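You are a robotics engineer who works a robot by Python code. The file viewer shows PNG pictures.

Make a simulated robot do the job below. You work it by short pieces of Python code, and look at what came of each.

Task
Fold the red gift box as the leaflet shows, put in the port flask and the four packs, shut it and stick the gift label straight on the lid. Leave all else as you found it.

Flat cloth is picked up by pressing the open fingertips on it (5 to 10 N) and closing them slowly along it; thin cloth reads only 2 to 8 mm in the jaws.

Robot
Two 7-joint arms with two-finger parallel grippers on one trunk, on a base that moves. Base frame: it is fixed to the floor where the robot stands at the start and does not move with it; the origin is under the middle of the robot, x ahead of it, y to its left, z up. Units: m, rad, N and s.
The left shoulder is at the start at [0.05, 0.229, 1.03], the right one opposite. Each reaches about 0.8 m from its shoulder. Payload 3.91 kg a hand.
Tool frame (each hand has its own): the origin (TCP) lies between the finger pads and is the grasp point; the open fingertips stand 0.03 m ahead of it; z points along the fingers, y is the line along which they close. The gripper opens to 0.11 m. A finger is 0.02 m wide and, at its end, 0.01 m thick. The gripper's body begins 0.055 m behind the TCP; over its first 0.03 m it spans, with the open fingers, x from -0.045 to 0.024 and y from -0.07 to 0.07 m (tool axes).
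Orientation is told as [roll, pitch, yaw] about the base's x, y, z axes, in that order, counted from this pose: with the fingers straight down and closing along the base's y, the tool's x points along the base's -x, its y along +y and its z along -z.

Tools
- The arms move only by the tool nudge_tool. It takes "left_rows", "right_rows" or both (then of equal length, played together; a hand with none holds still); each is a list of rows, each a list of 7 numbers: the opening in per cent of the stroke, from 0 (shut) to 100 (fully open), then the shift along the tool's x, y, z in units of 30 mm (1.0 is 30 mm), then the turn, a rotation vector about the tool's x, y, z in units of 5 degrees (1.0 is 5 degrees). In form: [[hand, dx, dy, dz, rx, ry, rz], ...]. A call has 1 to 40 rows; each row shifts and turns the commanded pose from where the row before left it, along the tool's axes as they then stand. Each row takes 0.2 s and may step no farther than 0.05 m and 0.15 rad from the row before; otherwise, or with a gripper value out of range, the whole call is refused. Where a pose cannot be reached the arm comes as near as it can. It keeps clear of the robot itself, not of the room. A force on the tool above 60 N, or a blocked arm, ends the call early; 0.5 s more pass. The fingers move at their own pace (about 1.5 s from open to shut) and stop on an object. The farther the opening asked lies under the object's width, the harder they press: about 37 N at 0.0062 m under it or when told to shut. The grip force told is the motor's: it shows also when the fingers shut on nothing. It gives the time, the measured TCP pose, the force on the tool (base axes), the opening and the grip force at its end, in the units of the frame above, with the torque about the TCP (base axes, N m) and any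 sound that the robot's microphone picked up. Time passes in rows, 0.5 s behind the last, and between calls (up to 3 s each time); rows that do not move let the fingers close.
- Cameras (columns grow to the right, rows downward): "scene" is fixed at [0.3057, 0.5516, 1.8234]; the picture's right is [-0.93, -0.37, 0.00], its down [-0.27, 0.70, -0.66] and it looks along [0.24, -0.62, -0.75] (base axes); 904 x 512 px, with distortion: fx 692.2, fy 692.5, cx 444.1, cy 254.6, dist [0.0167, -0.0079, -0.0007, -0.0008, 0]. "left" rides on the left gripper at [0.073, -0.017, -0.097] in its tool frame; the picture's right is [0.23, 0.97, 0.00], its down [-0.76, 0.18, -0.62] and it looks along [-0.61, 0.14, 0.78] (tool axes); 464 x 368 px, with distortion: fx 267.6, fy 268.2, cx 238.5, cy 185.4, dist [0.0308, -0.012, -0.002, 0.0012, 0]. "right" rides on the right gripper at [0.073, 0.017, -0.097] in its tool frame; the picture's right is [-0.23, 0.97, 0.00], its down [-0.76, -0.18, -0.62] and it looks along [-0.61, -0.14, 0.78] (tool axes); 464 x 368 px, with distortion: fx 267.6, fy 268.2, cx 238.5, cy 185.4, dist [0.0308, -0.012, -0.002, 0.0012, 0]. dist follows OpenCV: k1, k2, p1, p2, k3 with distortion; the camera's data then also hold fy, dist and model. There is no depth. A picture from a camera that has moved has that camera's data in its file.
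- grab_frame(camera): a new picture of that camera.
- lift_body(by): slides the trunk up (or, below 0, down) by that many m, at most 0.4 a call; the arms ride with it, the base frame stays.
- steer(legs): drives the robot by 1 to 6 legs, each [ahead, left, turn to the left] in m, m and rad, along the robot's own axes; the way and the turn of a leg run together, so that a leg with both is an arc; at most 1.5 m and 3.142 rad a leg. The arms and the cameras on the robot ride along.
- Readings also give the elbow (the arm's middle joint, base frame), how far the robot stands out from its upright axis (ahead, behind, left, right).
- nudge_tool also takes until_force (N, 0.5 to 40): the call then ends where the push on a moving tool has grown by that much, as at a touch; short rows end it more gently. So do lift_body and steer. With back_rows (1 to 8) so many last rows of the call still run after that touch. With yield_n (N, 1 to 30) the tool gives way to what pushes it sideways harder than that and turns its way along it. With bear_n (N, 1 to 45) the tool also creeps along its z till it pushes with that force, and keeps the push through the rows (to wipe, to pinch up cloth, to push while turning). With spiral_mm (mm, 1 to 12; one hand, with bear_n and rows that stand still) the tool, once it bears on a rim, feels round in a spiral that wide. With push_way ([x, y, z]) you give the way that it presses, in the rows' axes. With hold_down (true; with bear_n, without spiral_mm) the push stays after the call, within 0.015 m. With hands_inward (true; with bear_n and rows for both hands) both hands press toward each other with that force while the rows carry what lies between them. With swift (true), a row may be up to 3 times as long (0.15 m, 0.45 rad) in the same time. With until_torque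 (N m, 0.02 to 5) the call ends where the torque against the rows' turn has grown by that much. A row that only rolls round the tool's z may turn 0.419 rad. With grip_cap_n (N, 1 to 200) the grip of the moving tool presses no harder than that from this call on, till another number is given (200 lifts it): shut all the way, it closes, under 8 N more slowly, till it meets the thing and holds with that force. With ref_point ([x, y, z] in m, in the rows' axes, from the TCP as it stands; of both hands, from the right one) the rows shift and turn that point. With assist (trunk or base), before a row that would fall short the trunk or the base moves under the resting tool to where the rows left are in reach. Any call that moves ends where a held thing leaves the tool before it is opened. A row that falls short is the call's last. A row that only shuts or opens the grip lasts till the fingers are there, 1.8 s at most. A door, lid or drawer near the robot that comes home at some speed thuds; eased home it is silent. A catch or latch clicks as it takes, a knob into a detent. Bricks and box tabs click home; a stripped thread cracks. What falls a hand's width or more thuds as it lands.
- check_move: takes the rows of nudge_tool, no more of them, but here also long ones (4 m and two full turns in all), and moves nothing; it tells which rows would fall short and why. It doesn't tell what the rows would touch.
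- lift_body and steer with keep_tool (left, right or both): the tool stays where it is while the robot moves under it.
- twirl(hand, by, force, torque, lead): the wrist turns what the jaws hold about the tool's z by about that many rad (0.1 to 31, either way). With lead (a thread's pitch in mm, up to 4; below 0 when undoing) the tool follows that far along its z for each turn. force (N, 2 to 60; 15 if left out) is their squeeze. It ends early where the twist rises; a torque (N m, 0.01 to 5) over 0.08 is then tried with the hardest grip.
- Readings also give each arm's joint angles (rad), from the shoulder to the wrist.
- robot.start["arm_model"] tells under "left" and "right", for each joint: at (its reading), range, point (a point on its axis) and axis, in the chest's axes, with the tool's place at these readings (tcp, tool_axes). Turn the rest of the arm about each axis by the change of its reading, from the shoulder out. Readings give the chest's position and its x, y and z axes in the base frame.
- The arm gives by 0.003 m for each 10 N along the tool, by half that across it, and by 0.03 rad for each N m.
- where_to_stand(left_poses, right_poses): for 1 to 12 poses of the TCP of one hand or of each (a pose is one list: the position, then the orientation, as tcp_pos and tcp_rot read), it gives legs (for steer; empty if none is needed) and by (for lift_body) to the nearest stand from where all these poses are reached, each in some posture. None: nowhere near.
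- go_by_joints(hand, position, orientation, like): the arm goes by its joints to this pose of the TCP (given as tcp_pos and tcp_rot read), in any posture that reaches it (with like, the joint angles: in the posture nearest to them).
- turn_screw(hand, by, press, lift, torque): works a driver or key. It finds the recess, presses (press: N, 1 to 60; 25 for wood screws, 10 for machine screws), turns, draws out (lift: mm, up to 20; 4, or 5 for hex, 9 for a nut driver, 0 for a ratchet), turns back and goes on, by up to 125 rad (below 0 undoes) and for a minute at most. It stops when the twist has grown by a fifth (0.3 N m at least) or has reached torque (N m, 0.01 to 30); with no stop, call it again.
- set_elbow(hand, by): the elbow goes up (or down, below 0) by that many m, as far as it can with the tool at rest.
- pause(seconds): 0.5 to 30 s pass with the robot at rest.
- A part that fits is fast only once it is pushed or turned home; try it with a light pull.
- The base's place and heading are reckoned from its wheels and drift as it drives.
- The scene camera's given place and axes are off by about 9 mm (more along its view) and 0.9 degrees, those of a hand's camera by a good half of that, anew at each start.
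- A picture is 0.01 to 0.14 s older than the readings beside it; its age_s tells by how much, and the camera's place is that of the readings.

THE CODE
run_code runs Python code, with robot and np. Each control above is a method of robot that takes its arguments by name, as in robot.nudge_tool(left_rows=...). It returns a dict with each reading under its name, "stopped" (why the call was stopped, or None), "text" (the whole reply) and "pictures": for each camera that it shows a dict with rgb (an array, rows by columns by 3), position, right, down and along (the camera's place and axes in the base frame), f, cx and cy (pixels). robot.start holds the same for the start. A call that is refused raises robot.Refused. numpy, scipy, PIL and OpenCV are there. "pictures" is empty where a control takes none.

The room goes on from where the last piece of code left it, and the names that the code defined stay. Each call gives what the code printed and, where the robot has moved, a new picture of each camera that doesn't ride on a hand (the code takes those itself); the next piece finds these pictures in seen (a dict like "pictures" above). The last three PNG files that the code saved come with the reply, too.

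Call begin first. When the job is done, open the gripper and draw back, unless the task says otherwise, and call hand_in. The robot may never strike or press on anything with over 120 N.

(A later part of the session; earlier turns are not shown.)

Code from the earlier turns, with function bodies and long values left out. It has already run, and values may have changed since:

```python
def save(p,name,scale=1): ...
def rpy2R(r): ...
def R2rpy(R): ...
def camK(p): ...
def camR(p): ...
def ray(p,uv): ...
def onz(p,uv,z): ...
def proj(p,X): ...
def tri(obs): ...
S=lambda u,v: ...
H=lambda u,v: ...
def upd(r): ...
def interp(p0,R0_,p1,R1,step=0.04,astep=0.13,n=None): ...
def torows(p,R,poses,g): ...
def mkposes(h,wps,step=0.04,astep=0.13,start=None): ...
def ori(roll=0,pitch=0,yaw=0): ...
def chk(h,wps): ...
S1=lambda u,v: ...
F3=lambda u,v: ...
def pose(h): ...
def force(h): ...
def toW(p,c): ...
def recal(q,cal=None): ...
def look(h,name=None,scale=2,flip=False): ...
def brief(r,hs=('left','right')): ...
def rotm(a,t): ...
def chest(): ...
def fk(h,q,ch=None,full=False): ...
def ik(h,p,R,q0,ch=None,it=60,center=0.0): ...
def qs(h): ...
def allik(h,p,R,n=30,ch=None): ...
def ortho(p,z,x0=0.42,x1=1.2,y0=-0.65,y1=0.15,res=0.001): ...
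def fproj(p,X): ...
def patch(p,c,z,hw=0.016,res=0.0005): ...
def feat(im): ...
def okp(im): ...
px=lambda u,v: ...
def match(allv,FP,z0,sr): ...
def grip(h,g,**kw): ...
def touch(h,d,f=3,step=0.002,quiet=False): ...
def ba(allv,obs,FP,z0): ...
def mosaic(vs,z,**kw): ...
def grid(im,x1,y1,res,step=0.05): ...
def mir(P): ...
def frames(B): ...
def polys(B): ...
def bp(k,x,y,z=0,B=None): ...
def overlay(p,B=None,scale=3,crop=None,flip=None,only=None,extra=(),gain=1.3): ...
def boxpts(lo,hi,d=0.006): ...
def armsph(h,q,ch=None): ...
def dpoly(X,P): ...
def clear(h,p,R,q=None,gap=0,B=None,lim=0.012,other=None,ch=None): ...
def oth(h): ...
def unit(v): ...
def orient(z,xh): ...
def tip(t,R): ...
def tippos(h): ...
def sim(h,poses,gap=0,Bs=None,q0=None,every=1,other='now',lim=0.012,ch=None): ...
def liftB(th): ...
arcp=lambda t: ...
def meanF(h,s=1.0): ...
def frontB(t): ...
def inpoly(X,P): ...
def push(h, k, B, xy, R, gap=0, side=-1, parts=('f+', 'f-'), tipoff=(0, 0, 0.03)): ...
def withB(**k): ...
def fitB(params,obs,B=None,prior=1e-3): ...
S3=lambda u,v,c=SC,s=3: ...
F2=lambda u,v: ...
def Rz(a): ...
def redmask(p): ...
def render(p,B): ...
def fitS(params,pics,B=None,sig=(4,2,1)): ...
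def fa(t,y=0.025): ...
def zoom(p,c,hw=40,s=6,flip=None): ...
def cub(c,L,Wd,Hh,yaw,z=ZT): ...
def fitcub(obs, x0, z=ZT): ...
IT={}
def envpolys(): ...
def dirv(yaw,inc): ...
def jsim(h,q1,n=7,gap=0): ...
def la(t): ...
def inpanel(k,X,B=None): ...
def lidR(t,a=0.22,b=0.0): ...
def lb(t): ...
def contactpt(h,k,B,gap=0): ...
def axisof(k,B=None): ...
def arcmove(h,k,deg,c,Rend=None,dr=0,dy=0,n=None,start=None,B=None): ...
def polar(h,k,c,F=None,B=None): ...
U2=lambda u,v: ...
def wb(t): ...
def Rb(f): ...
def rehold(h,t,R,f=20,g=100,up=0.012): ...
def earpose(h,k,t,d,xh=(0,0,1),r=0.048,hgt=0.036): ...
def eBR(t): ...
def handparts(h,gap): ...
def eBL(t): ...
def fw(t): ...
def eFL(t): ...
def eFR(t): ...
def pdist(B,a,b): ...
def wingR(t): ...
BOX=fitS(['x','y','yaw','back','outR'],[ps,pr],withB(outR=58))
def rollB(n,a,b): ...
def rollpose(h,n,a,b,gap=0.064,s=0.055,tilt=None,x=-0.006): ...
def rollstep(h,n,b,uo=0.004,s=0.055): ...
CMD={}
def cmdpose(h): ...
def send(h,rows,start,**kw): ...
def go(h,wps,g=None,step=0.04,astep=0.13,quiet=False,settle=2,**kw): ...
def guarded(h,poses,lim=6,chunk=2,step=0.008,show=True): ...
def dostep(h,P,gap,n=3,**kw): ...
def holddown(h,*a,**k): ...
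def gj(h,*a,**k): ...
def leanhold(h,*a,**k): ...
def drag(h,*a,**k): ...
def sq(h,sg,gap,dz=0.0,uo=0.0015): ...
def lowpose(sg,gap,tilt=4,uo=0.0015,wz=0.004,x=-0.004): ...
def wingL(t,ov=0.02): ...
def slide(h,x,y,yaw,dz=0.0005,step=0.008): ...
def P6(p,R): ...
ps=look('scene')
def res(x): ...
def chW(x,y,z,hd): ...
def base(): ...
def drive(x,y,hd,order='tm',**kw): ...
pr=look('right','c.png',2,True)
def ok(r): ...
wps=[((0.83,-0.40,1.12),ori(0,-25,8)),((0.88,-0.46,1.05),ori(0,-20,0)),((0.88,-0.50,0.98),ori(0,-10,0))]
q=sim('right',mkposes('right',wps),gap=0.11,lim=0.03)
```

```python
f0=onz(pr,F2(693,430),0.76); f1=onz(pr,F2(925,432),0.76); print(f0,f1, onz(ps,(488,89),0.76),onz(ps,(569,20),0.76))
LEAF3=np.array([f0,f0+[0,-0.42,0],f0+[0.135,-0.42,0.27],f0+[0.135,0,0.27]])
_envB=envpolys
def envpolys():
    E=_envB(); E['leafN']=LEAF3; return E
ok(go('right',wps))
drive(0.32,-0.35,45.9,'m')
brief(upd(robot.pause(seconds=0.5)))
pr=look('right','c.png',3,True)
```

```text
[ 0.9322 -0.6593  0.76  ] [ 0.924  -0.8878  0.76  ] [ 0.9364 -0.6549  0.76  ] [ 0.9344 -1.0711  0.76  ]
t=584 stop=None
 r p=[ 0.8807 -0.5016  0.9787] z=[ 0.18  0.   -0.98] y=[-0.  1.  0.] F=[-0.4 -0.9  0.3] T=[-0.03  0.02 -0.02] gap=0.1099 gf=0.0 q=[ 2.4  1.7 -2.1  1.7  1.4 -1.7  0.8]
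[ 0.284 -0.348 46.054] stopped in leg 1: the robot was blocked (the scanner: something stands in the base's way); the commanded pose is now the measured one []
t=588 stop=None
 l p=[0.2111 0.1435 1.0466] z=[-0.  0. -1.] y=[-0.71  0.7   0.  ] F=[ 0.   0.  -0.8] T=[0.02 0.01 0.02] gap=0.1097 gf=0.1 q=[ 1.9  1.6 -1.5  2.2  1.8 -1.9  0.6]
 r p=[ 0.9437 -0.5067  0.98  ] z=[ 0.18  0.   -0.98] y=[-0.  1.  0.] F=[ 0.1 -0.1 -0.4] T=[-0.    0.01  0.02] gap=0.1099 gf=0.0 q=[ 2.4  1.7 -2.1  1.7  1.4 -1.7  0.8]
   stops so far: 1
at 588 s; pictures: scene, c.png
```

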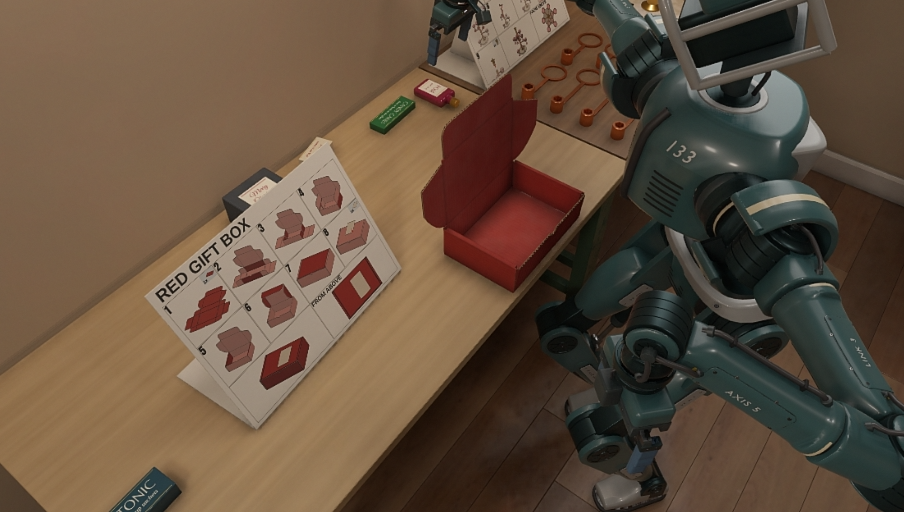

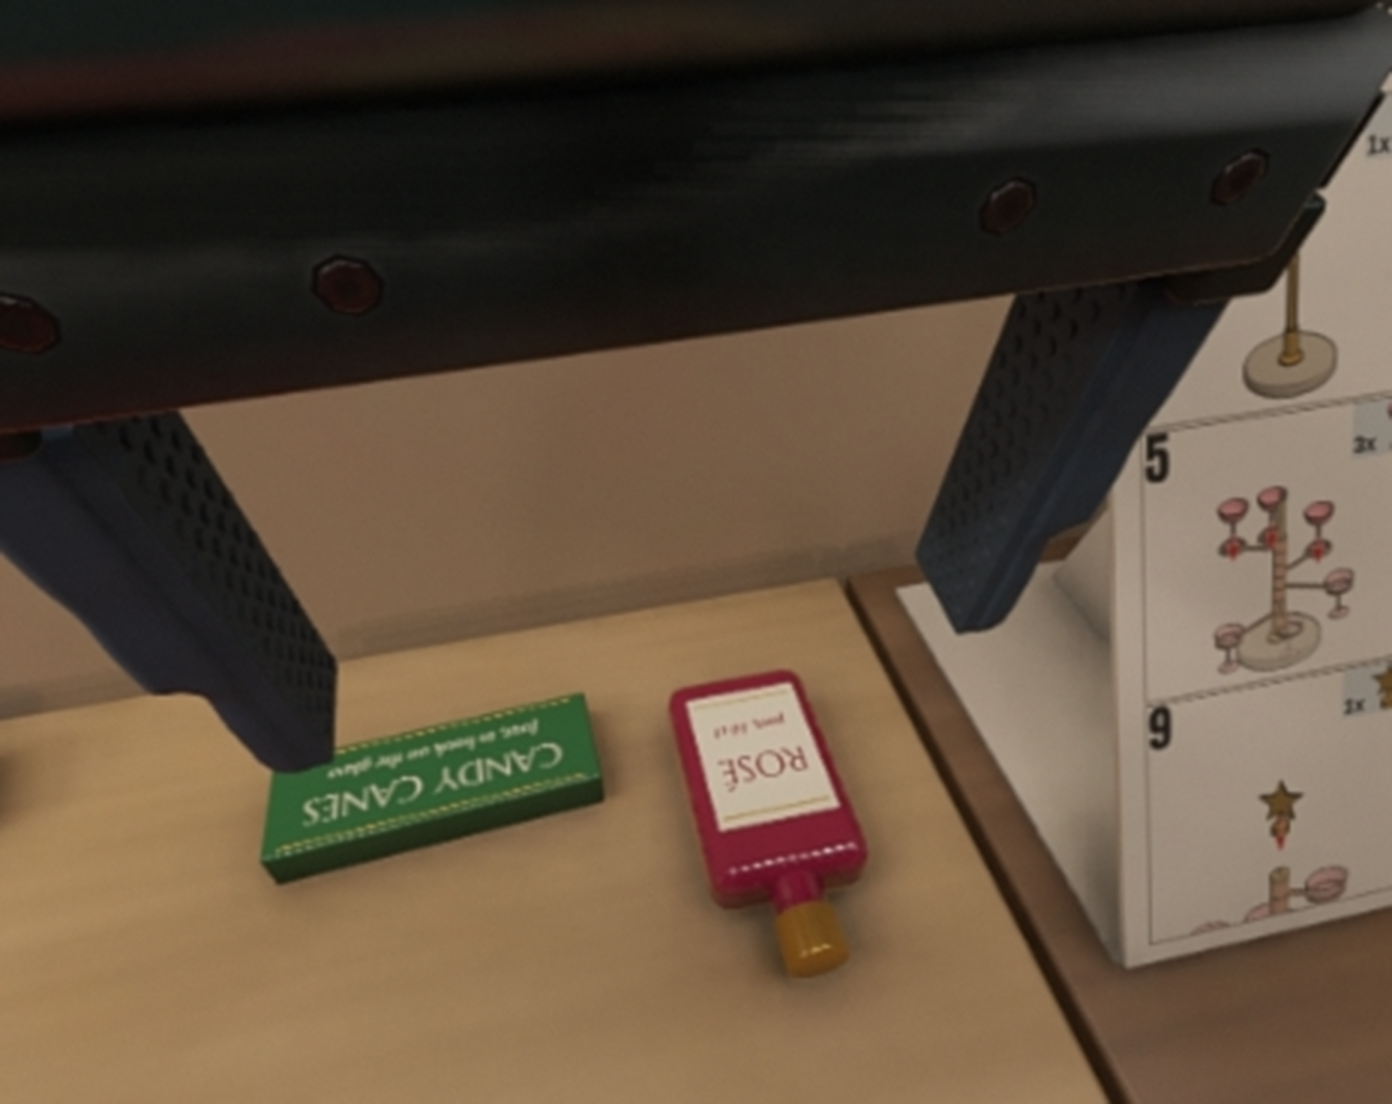

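```python
prA=pr
wps=[((1.02,-0.545,0.875),ori(0,-10,0))]
sim('right',mkposes('right',wps),gap=0.11,lim=0.03)
ok(go('right',wps))
prB=look('right','c.png',3,True)
```

```text
0 [ 0.963 -0.516  0.954]  j6 0.43 {}
1 [ 0.982 -0.526  0.928]  j3 0.54 {}
2 [ 1.001 -0.535  0.901]  j3 0.55 {}
3 [ 1.02  -0.545  0.875]  j3 0.57 {}
t=590 stop=None
 r p=[ 1.0224 -0.5474  0.8739] z=[ 0.18  0.   -0.98] y=[-0.  1.  0.] F=[-0.1 -0.3 -0.3] T=[-0.   -0.03  0.05] gap=0.1099 gf=0.1 q=[ 2.1  1.6 -2.3  1.3  1.6 -1.2  0.5]
   stops so far: 1
at 590 s; pictures: scene, c.png
```

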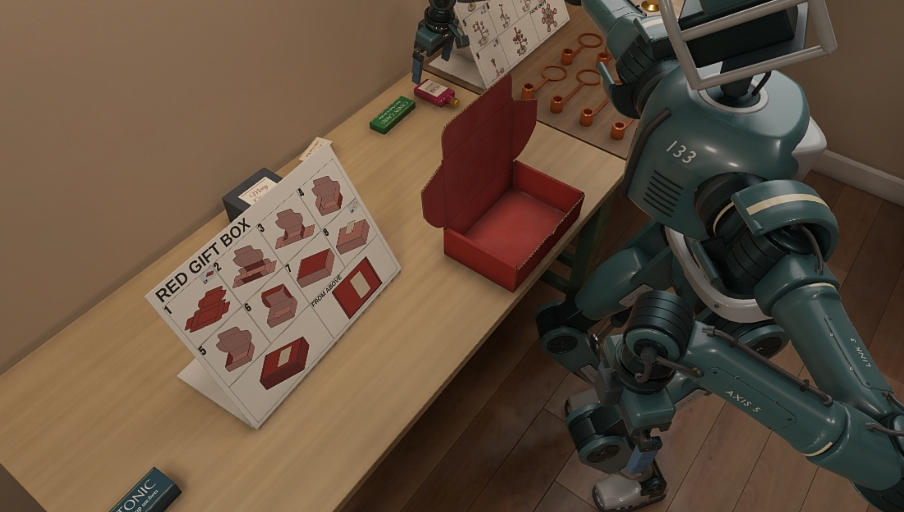

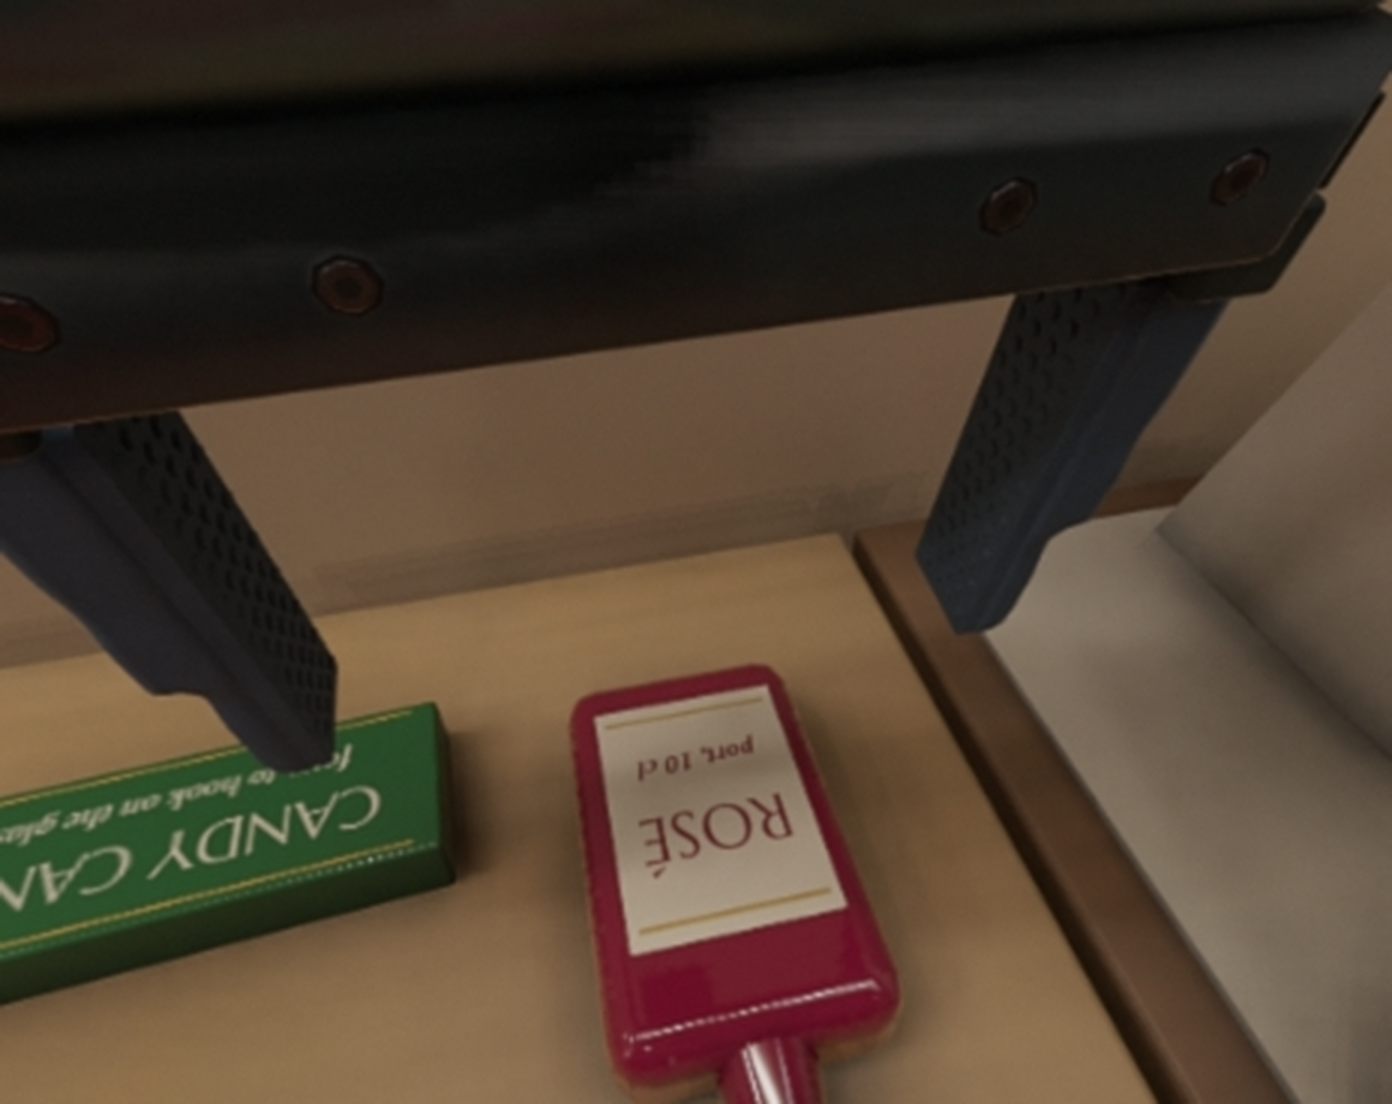

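```python
A=[(685,701),(796,683),(838,807),(719,830)]; Bp=[(594,717),(768,685),(847,906),(632,954)]
for a,b in zip(A,Bp): print(tri([(prA,np.array(F3(*a))),(prB,np.array(F3(*b)))]))
print(tri([(prA,np.array(F3(583,693))),(prB,np.array(F3(435,703)))]),tri([(prA,np.array(F3(604,797))),(prB,np.array(F3(455,880)))]))
ims=[]
for p_ in (prA,prB):
    im=ortho(p_,0.778,0.93,1.13,-0.62,-0.33,0.0004); ims.append(np.array(grid(np.clip(im*1.4,0,255).astype(np.uint8),1.13,-0.33,0.0004,0.02)))
save(np.concatenate(ims,1),'a.png')
```

```text
(array([ 1.0564, -0.5348,  0.7937]), [array([-0., -0.]), array([0., 0.])])
(array([ 1.0085, -0.5622,  0.8553]), [array([0. , 0.4]), array([-0. , -0.7])])
(array([ 1.0015, -0.5818,  0.7826]), [array([0.2, 0. ]), array([-0.3, -0. ])])
(array([ 1.    , -0.5339,  0.7889]), [array([0.1, 0.1]), array([-0.2, -0.2])])
(array([ 1.0777, -0.4939,  0.7857]), [array([-0.,  0.]), array([0., 0.])]) (array([ 1.0356, -0.495 ,  0.7694]), [array([-0.1, -0.1]), array([0.1, 0.2])])
at 590 s; pictures: a.png
```

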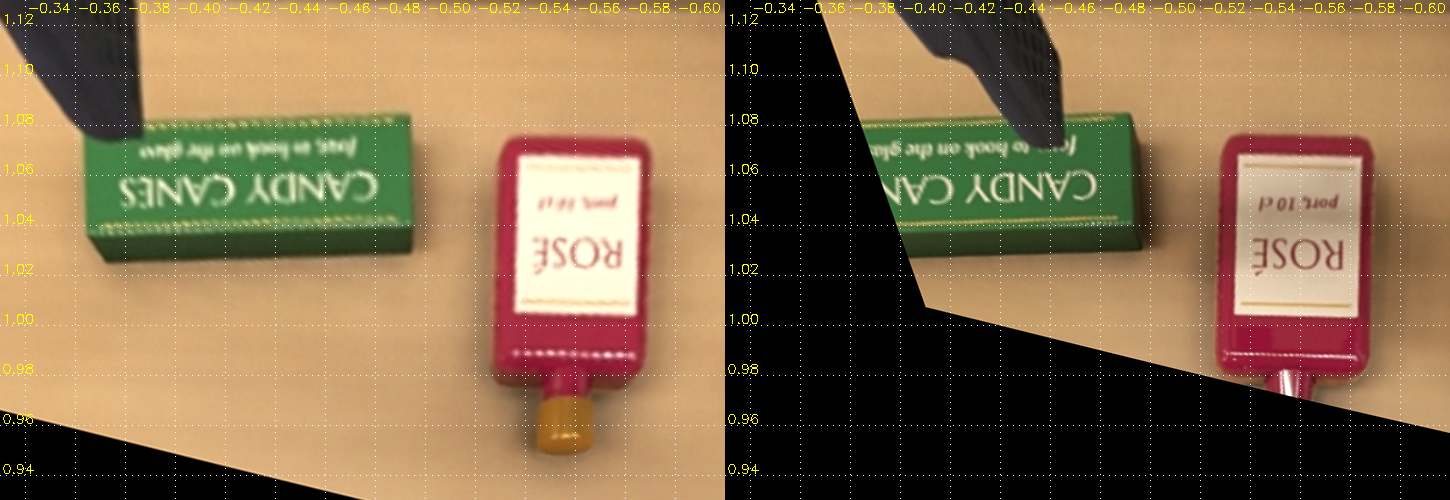

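```python
IT['green']=np.array([1.060,-0.4285,0.132,0.0415,0.018,91.5]) if 'green' in IT else IT.get('green')
print(IT)
Rf=ori(0,-10,-1.5)
g0=tip((1.027,-0.559,0.81),Rf); g1=tip((1.027,-0.559,0.7655),Rf)
ok(go('right',[g0],g=72,step=0.02))
pr=look('right','b.png',2,True)
assert guarded('right',[g1],lim=5,step=0.008)
r=grip('right',0,grip_cap_n=25); brief(r,['right'])
F0=meanF('right')
p,R=cmdpose('right'); ok(go('right',[(p+[0,0,0.01],None),(p+[-0.02,0,0.06],None)],step=0.01))
print(F0,meanF('right'))
pr=look('right','c.png',2,True)
```

```text
{'pink': array([ 0.8217, -0.5423,  0.0699,  0.0491,  0.0281, 44.8439]), 'green': array([ 1.06  , -0.4285,  0.132 ,  0.0415,  0.018 , 91.5   ]), 'sugar': array([  1.0975,  -0.1811,   0.0853,   0.0429,   0.0371, 105.0832])}
t=591 stop=None
 r p=[ 1.0248 -0.5599  0.8378] z=[ 0.17 -0.01 -0.98] y=[0.03 1.   0.  ] F=[-0.1  1.1 -0.6] T=[-0.    0.04  0.04] gap=0.0788 gf=0.0 q=[ 2.   1.5 -2.4  1.2  1.6 -1.1  0.5]
   stops so far: 1
[[-0.4, 0.3, 0.1], [-0.1, -0.3, -0.8], [-0.2, 0.5, -0.5]]
t=594 stop=None
 r p=[ 1.023  -0.5599  0.7945] z=[ 0.17 -0.01 -0.98] y=[ 0.03  1.   -0.  ] F=[-0.3 -0.5  0.1] T=[-0.01 -0.07  0.02] gap=0.0617 gf=21.7 q=[ 1.9  1.4 -2.4  1.1  1.8 -0.9  0.5]
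   stops so far: 1
t=597 stop=None
 r p=[ 1.0022 -0.56    0.8558] z=[ 0.17 -0.01 -0.98] y=[0.03 1.   0.  ] F=[ 0.1 -0.3 -2.1] T=[-0.01 -0.   -0.02] gap=0.0616 gf=21.7 q=[ 2.   1.6 -2.2  1.3  1.5 -1.2  0.6]
   stops so far: 1
[ 0.03 -0.1  -0.8 ] [-0.67 -0.59 -2.2 ]
at 598 s; pictures: scene, b.png, c.png
```

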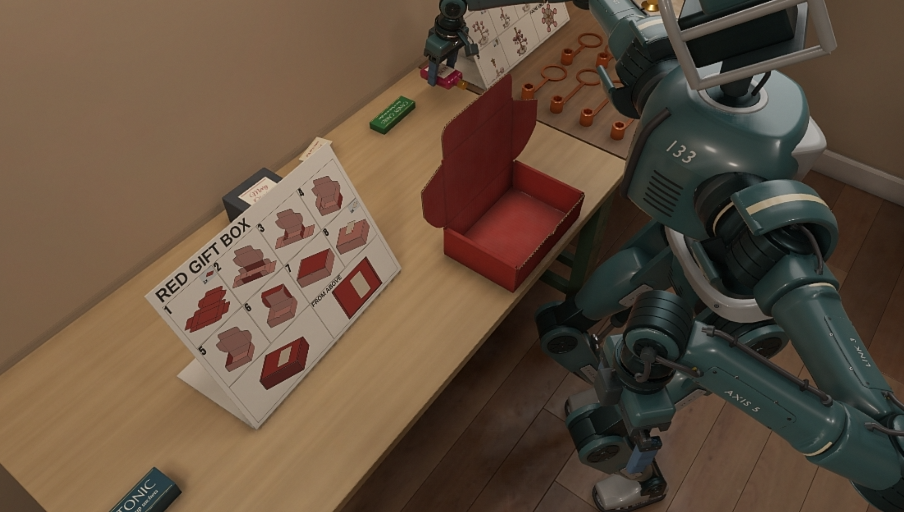

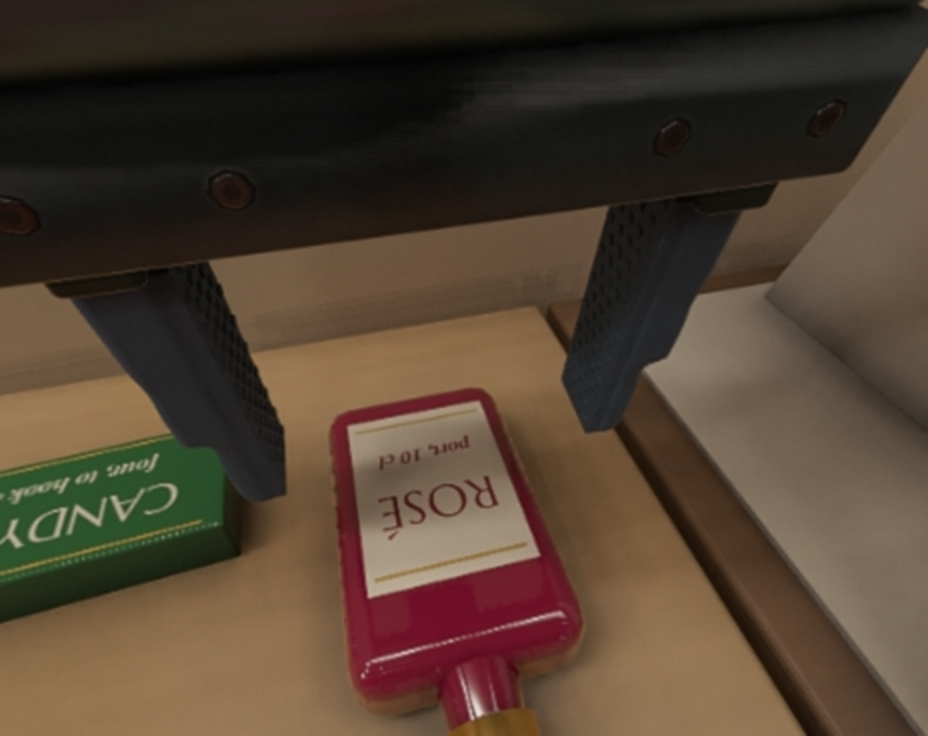

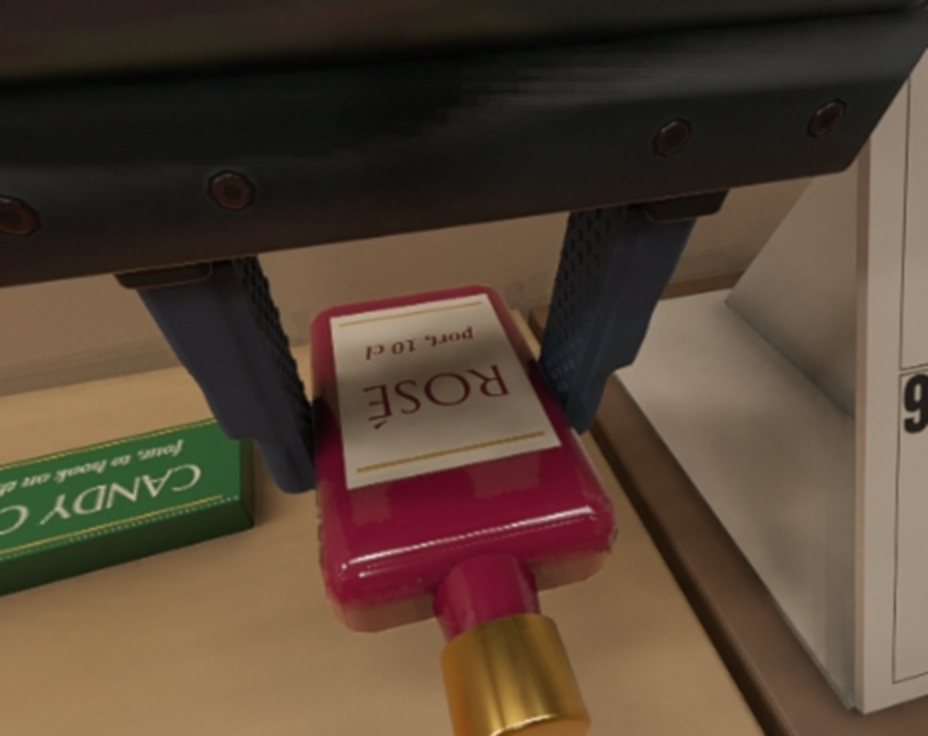

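```python
wps=[((0.93,-0.55,0.92),Rf),((0.84,-0.565,0.93),ori(0,-10,0))]
q=sim('right',mkposes('right',wps),gap=0.062,lim=0.03,every=2)
ok(go('right',wps,step=0.03))
drive(0.06,-0.348,46,'m')
brief(upd(robot.pause(seconds=0.5)))
wps=[((0.56,-0.52,0.95),ori(0,-10,0)),((0.52,-0.36,0.95),ori(0,-10,0))]
q=sim('right',mkposes('right',wps),gap=0.062,lim=0.03,every=1)
pr=look('right'); save(overlay(pr,BOX,scale=2),'c.png')
```

```text
0 [ 0.978 -0.557  0.877]  j3 0.48 {}
2 [ 0.93 -0.55  0.92]  j6 0.52 {}
4 [ 0.87  -0.56   0.927]  j6 0.50 {}
5 [ 0.84  -0.565  0.93 ]  j4 0.42 {}
t=600 stop=None
 r p=[ 0.8409 -0.5656  0.93  ] z=[ 0.17  0.   -0.98] y=[0. 1. 0.] F=[ 0.4 -0.1 -2.5] T=[-0.01 -0.    0.  ] gap=0.0616 gf=21.0 q=[ 2.   2.1 -1.8  2.1  1.3 -1.7  0.8]
   stops so far: 1
[ 0.058 -0.351 45.997] None []
t=603 stop=None
 l p=[-0.0131  0.1425  1.0475] z=[-0.  0. -1.] y=[-0.71  0.7   0.  ] F=[ 1.  -0.  -0.1] T=[ 0.   -0.04 -0.03] gap=0.1097 gf=0.1 q=[ 1.9  1.6 -1.5  2.2  1.8 -1.9  0.6]
 r p=[ 0.6172 -0.5666  0.9292] z=[ 0.17  0.   -0.98] y=[0.01 1.   0.  ] F=[ 0.1  0.5 -2.7] T=[ 0.01  0.   -0.01] gap=0.0616 gf=21.3 q=[ 2.   2.1 -1.8  2.1  1.3 -1.7  0.8]
   stops so far: 1
0 [ 0.589 -0.543  0.94 ]  j4 0.30 {}
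1 [ 0.56 -0.52  0.95]  j4 0.18 {}
2 [ 0.552 -0.488  0.95 ]  j4 0.13 {}
3 [ 0.544 -0.456  0.95 ]  j4 0.11 {}
4 [ 0.536 -0.424  0.95 ]  j4 0.09 {}
5 [ 0.528 -0.392  0.95 ]  j4 0.09 {}
6 [ 0.52 -0.36  0.95]  j4 0.11 {}
at 603 s; pictures: scene, c.png
```

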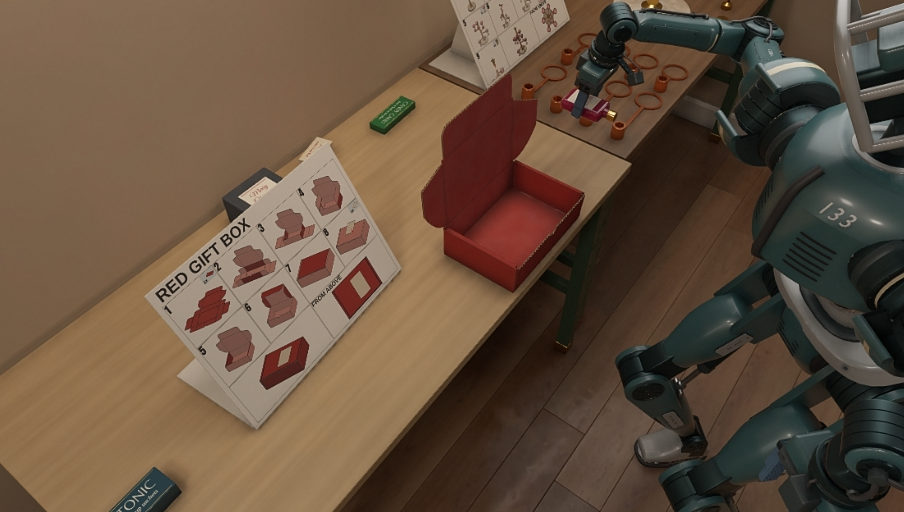

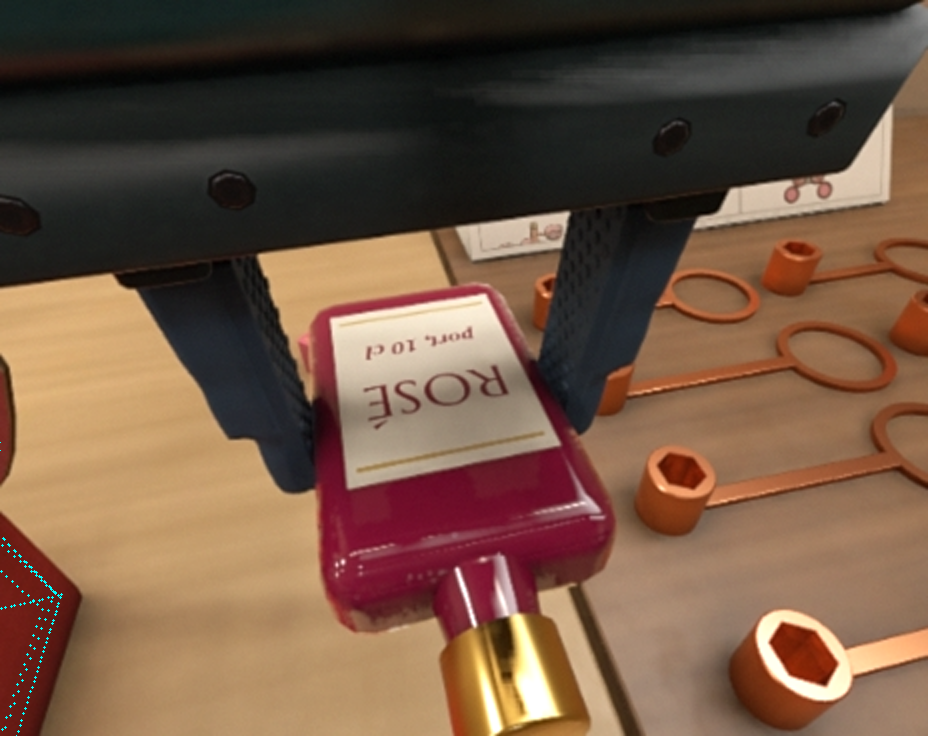

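```python
drive(0.0,-0.35,46,'m')
wps=[((0.54,-0.46,0.95),ori(0,-10,0))]
ok(go('right',wps,step=0.03,quiet=True)); p1=look('right')
ok(go('right',[((0.54,-0.30,0.95),ori(0,-10,0))],step=0.03)); p2=look('right')
save(overlay(p1,BOX,scale=2),'b.png');save(overlay(p2,BOX,scale=2),'c.png')
```

```text
[-0.    -0.347 45.825] None []
t=607 stop=None
 r p=[ 0.5397 -0.2977  0.9507] z=[ 0.17 -0.   -0.98] y=[0. 1. 0.] F=[ 0.2 -0.3 -2.3] T=[0.   0.03 0.03] gap=0.0616 gf=21.5 q=[ 2.   1.3 -2.   2.   1.5 -1.5  1.6]
   stops so far: 1
at 607 s; pictures: scene, b.png, c.png
```

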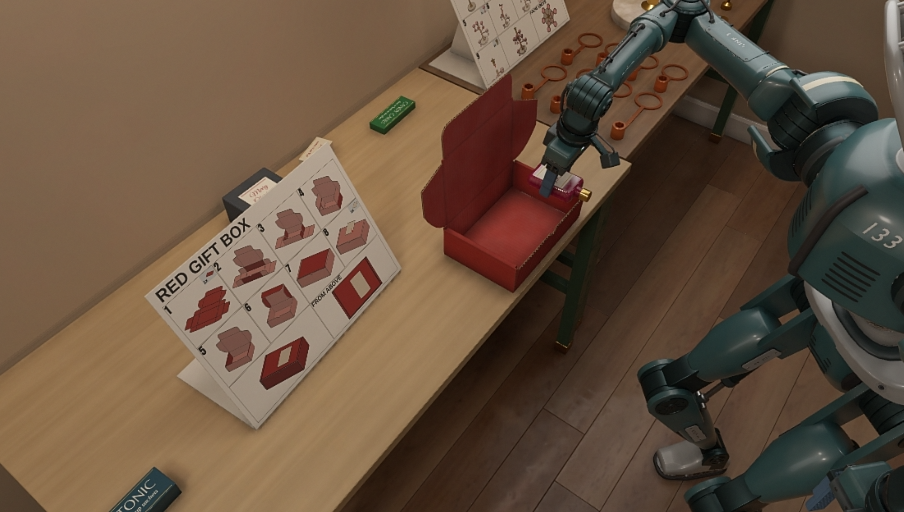

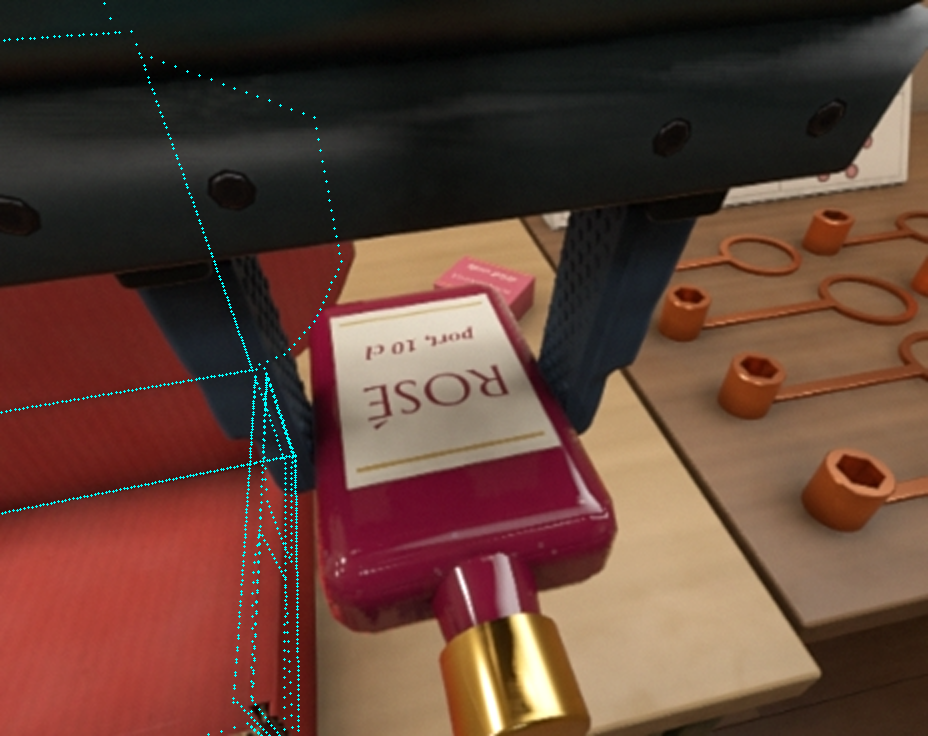

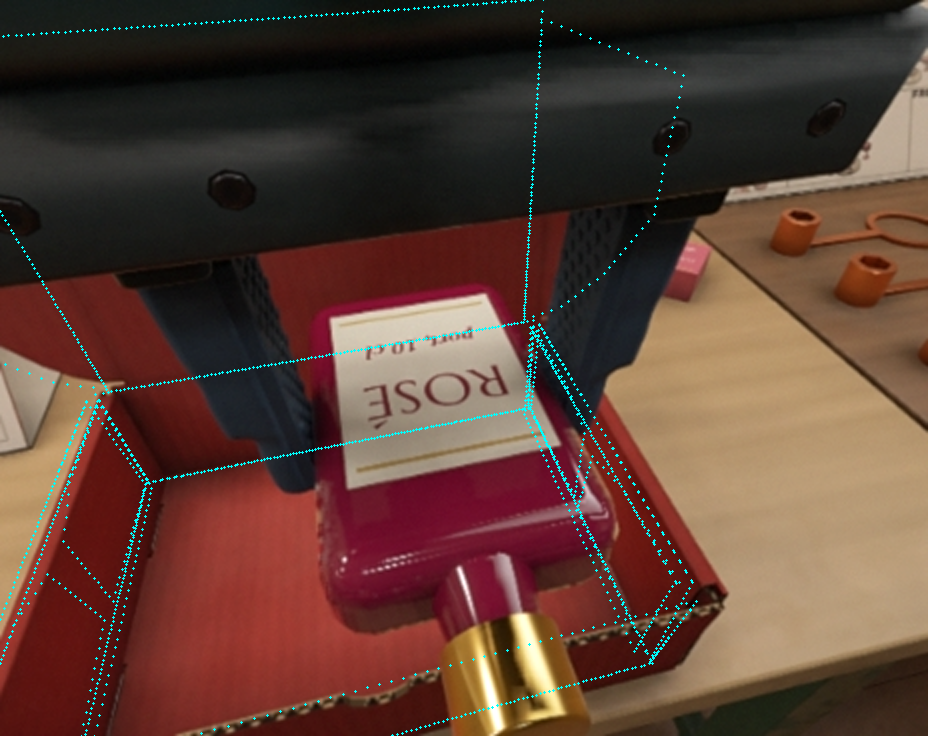

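```python
BOX0=dict(BOX)   # the box in the scene camera's own frame
DR={'c':np.zeros(3),'R':np.eye(3)}
def setdrift(Bs,Bh):
    Q=Rz(Bh['yaw']-Bs['yaw']); DR['R']=Q; DR['c']=np.array([Bh['x'],Bh['y'],0])-Q@np.array([Bs['x'],Bs['y'],0])
_look0=look
def look(h,name=None,scale=2,flip=False):
    p=_look0(h,name,scale,flip)
    if h=='scene':
        p['position']=DR['R']@p['position']+DR['c']
        for k in('right','down','along'): p[k]=DR['R']@p[k]
    return p
B1=fitB(['x','y','yaw'],[(p2,'base',(0.0835,0.1205),F2(163,481)),(p2,'front',(-0.1575,-0.126),F2(722,603)),(p2,'base',(-0.0855,-0.1285),F2(675,668)),(p2,'back',(0.1585,0.126),F2(105,387))])
BOX.update(B1); setdrift(BOX0,BOX)
save(overlay(p2,BOX,scale=2),'c.png')
Rp=ori(0,-10,BOX['yaw'])
tp=bp('base',0.028,-0.068,0.0065)
wps=[tip(tp+[-0.012,0,0.11],Rp),tip(tp+[-0.004,0,0.07],Rp),tip(tp+[0,0,0.008],Rp)]
q=sim('right',mkposes('right',wps,step=0.025),gap=0.07,lim=0.02)
```

```text
{'x': 0.6041, 'y': -0.2681, 'yaw': -0.2} res [-2.3 -0.8  0.6 -0.4  0.6  0.5 -0.8 -4. ]
0 [ 0.558 -0.307  0.94 ]  j6 0.53 {}
1 [ 0.577 -0.317  0.929]  j6 0.55 {}
2 [ 0.596 -0.327  0.918]  j6 0.57 {}
3 [ 0.615 -0.336  0.907]  j6 0.60 {}
4 [ 0.619 -0.336  0.887]  j6 0.65 {}
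5 [ 0.623 -0.336  0.867]  j6 0.69 {'f-:eBR': 15, 'f-:outR': 13, 'f-:spR': 7, 'f-:inR': 7}
6 [ 0.624 -0.336  0.846]  j6 0.74 {'f-:eBR': 12, 'f-:outR': 9, 'f-:spR': 5, 'f-:inR': 5}
7 [ 0.625 -0.336  0.826]  j6 0.78 {'f-:eBR': 7, 'f-:outR': 8, 'f-:spR': 2, 'f-:inR': 2}
8 [ 0.627 -0.336  0.805]  j6 0.83 {'f+:base': 13, 'f+:table': 14, 'f-:base': 13, 'f-:eFR': 18, 'f-:eBR': 7, 'f-:outR': 8, 'f-:spR': 3, 'f-:inR': 2, 'f-:table': 14, 'body:outR': 20, 'body:spR': 20, 'body:inR': 20}
at 607 s; pictures: c.png
```

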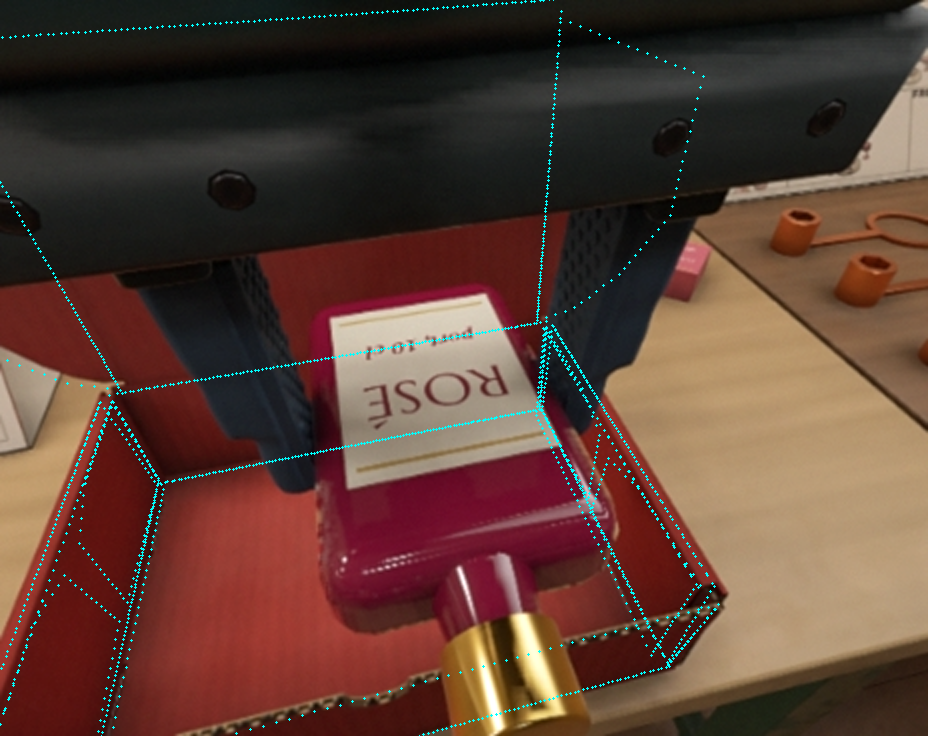

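```python
tp=bp('base',0.028,-0.064,0.0065)
ok(go('right',[tip(tp+[-0.012,0,0.11],Rp),tip(tp+[-0.004,0,0.085],Rp)],step=0.025,quiet=True))
pr=look('right'); save(overlay(pr,BOX,scale=2),'b.png')
assert guarded('right',[tip(tp+[0,0,0.007],Rp)],lim=6,step=0.01)
r=touch('right',(0,0,-0.014),f=3,step=0.002); print(inpanel('base',tippos('right')))
r=grip('right',0.071/0.11*100); brief(r,['right'])
p,R=cmdpose('right'); assert guarded('right',[(p+[-0.004,0,0.05],R),(p+[-0.02,0,0.10],R)],lim=4,step=0.015)
ok(go('right',[((0.55,-0.33,0.95),None)],quiet=True))
pr=look('right'); save(overlay(pr,BOX,scale=2),'c.png')
```

```text
[[0.6, -0.0, -1.5], [-1.2, -0.4, -3.3], [0.1, 1.1, -1.4], [-1.0, -0.4, -2.1]]
t=614 stop=stopped in row 6 (right hand): the force on the tool changed by as much as was asked; the commanded pose now lies on the row's line, as far along as the tool got
 r p=[ 0.6256 -0.3297  0.7972] z=[ 0.18 -0.   -0.98] y=[0. 1. 0.] F=[-1.  -0.2  1. ] T=[ 0.01 -0.02 -0.02] gap=0.0616 gf=21.9 q=[ 1.6  1.2 -2.1  1.7  1.4 -1.1  1.3]
   stops so far: 1 | stopped in row 6 (right hand): the force on the tool changed by as much as was asked; the commanded pose now lies on the row's line, as far along as the tool got
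[ 0.0269 -0.0615  0.0067]
t=614 stop=None
 r p=[ 0.6253 -0.3295  0.7975] z=[ 0.18 -0.   -0.98] y=[0. 1. 0.] F=[-0.2  0.3 -0.3] T=[ 0.01 -0.04 -0.01] gap=0.0702 gf=0.1 q=[ 1.6  1.2 -2.1  1.7  1.4 -1.1  1.3]
   stops so far: 1
[[-0.5, -0.6, 0.9], [-0.2, -0.1, 0.8], [-0.1, 0.3, -0.3], [-0.0, 0.1, 0.2]]
at 619 s; pictures: scene, b.png, c.png
```

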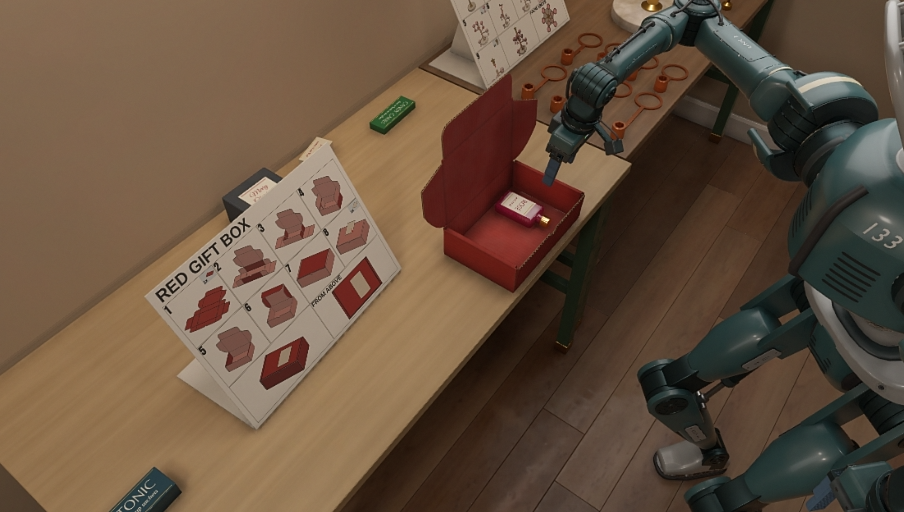

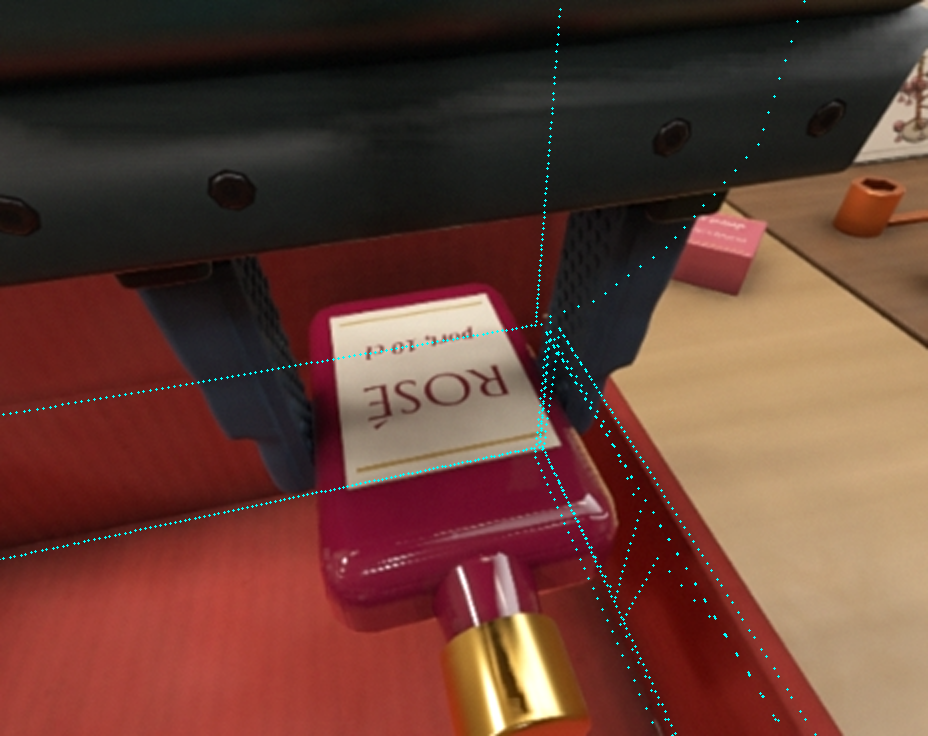

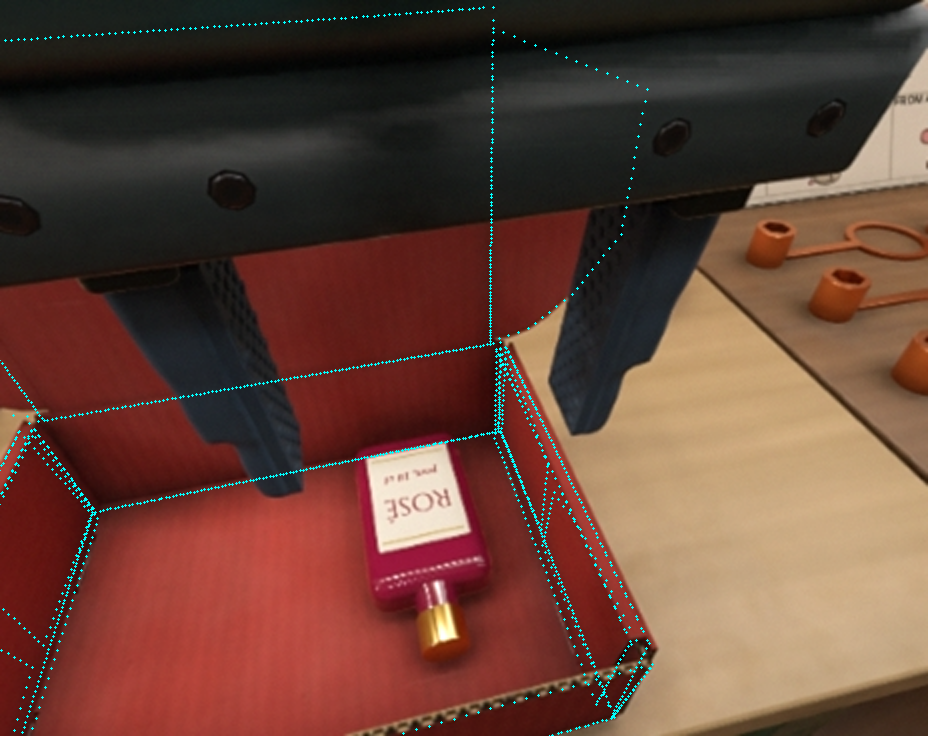

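```python
ok(go('right',[((0.555,-0.50,0.95),None),((0.57,-0.565,0.93),ori(0,-10,0))],g=62,quiet=True))
drive(0.27,-0.343,45.8,'m')
brief(upd(robot.pause(seconds=0.5)),['right'])
Rg=ori(0,-8,91.5)
c,Rc=chest()
for dz in (0,-0.06):
    wps=[((0.95,-0.50,0.92),ori(0,-10,45)),tip((1.06,-0.4285,0.85),Rg),tip((1.06,-0.4285,0.765),Rg)]
    q=sim('right',mkposes('right',wps),gap=0.06,lim=0.02,every=3,ch=(c+[0,0,dz],Rc)); print(q)
```

```text
[ 0.266 -0.346 46.112] None []
t=624 stop=None
 r p=[ 0.841  -0.5576  0.9298] z=[ 0.17  0.   -0.98] y=[-0.01  1.    0.  ] F=[-0.5 -0.6 -0.6] T=[ 0.01  0.   -0.02] gap=0.0684 gf=0.1 q=[ 2.   2.1 -1.8  2.   1.3 -1.6  0.7]
   stops so far: 1
0 [ 0.859 -0.548  0.928]  j6 0.44 {}
3 [ 0.914 -0.519  0.923]  j6 0.59 {}
6 [ 0.966 -0.49   0.914]  j6 0.66 {}
9 [ 1.013 -0.462  0.897]  j6 0.66 {}
12 [ 1.06  -0.433  0.88 ]  j4 0.54 {}
15 [ 1.06  -0.433  0.795]  j4 0.24 {'f+:table': 4, 'f+:green': 9, 'f-:table': 4, 'f-:green': 9}
[ 1.2208  0.9027 -1.4144  0.2757  1.7729 -1.316  -1.479 ]
0 [ 0.859 -0.548  0.928]  j6 0.26 {}
3 [ 0.914 -0.519  0.923]  j6 0.41 {}
6 [ 0.966 -0.49   0.914]  j6 0.47 {}
9 [ 1.013 -0.462  0.897]  j6 0.48 {}
12 [ 1.06  -0.433  0.88 ]  j6 0.44 {}
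15 [ 1.06  -0.433  0.795]  j4 0.50 {'f+:table': 4, 'f+:green': 9, 'f-:table': 4, 'f-:green': 9}
[ 1.3271  1.0453 -1.4121  0.532   1.6916 -1.4052 -1.3352]
at 624 s; pictures: scene
```

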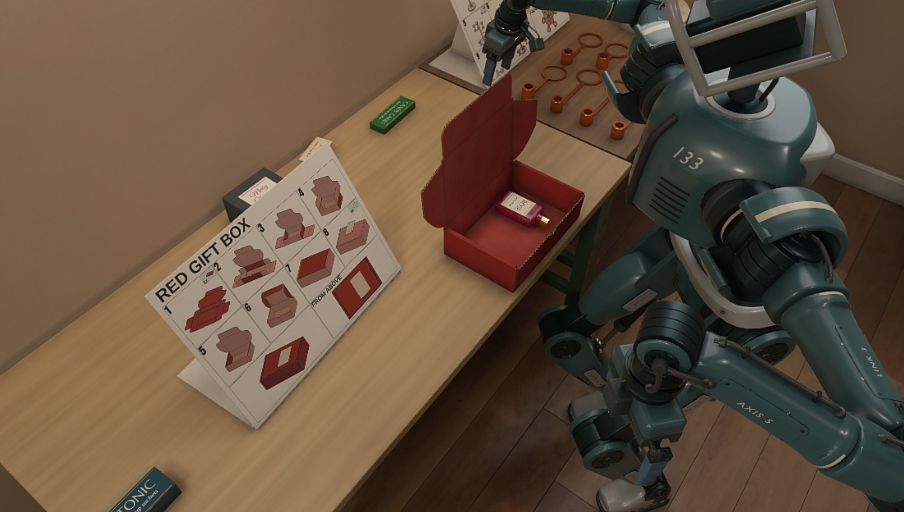

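```python
CMD.clear(); upd(robot.lift_body(by=-0.04))
ok(go('right',wps[:2]))
pr=look('right','b.png',2,True)
im=ortho(pr,0.778,0.98,1.15,-0.55,-0.10,0.0004); save(grid(np.clip(im*1.4,0,255).astype(np.uint8),1.15,-0.10,0.0004,0.02),'a.png')
```

```text
t=628 stop=None
 r p=[ 1.0585 -0.4323  0.8802] z=[-0.01  0.14 -0.99] y=[-1.   -0.03  0.  ] F=[-0.6  0.5 -0.1] T=[-0.04 -0.    0.01] gap=0.0684 gf=0.1 q=[ 1.7  1.1 -1.9  0.6  1.9 -1.4 -1.3]
   stops so far: 1
at 628 s; pictures: scene, b.png, a.png
```

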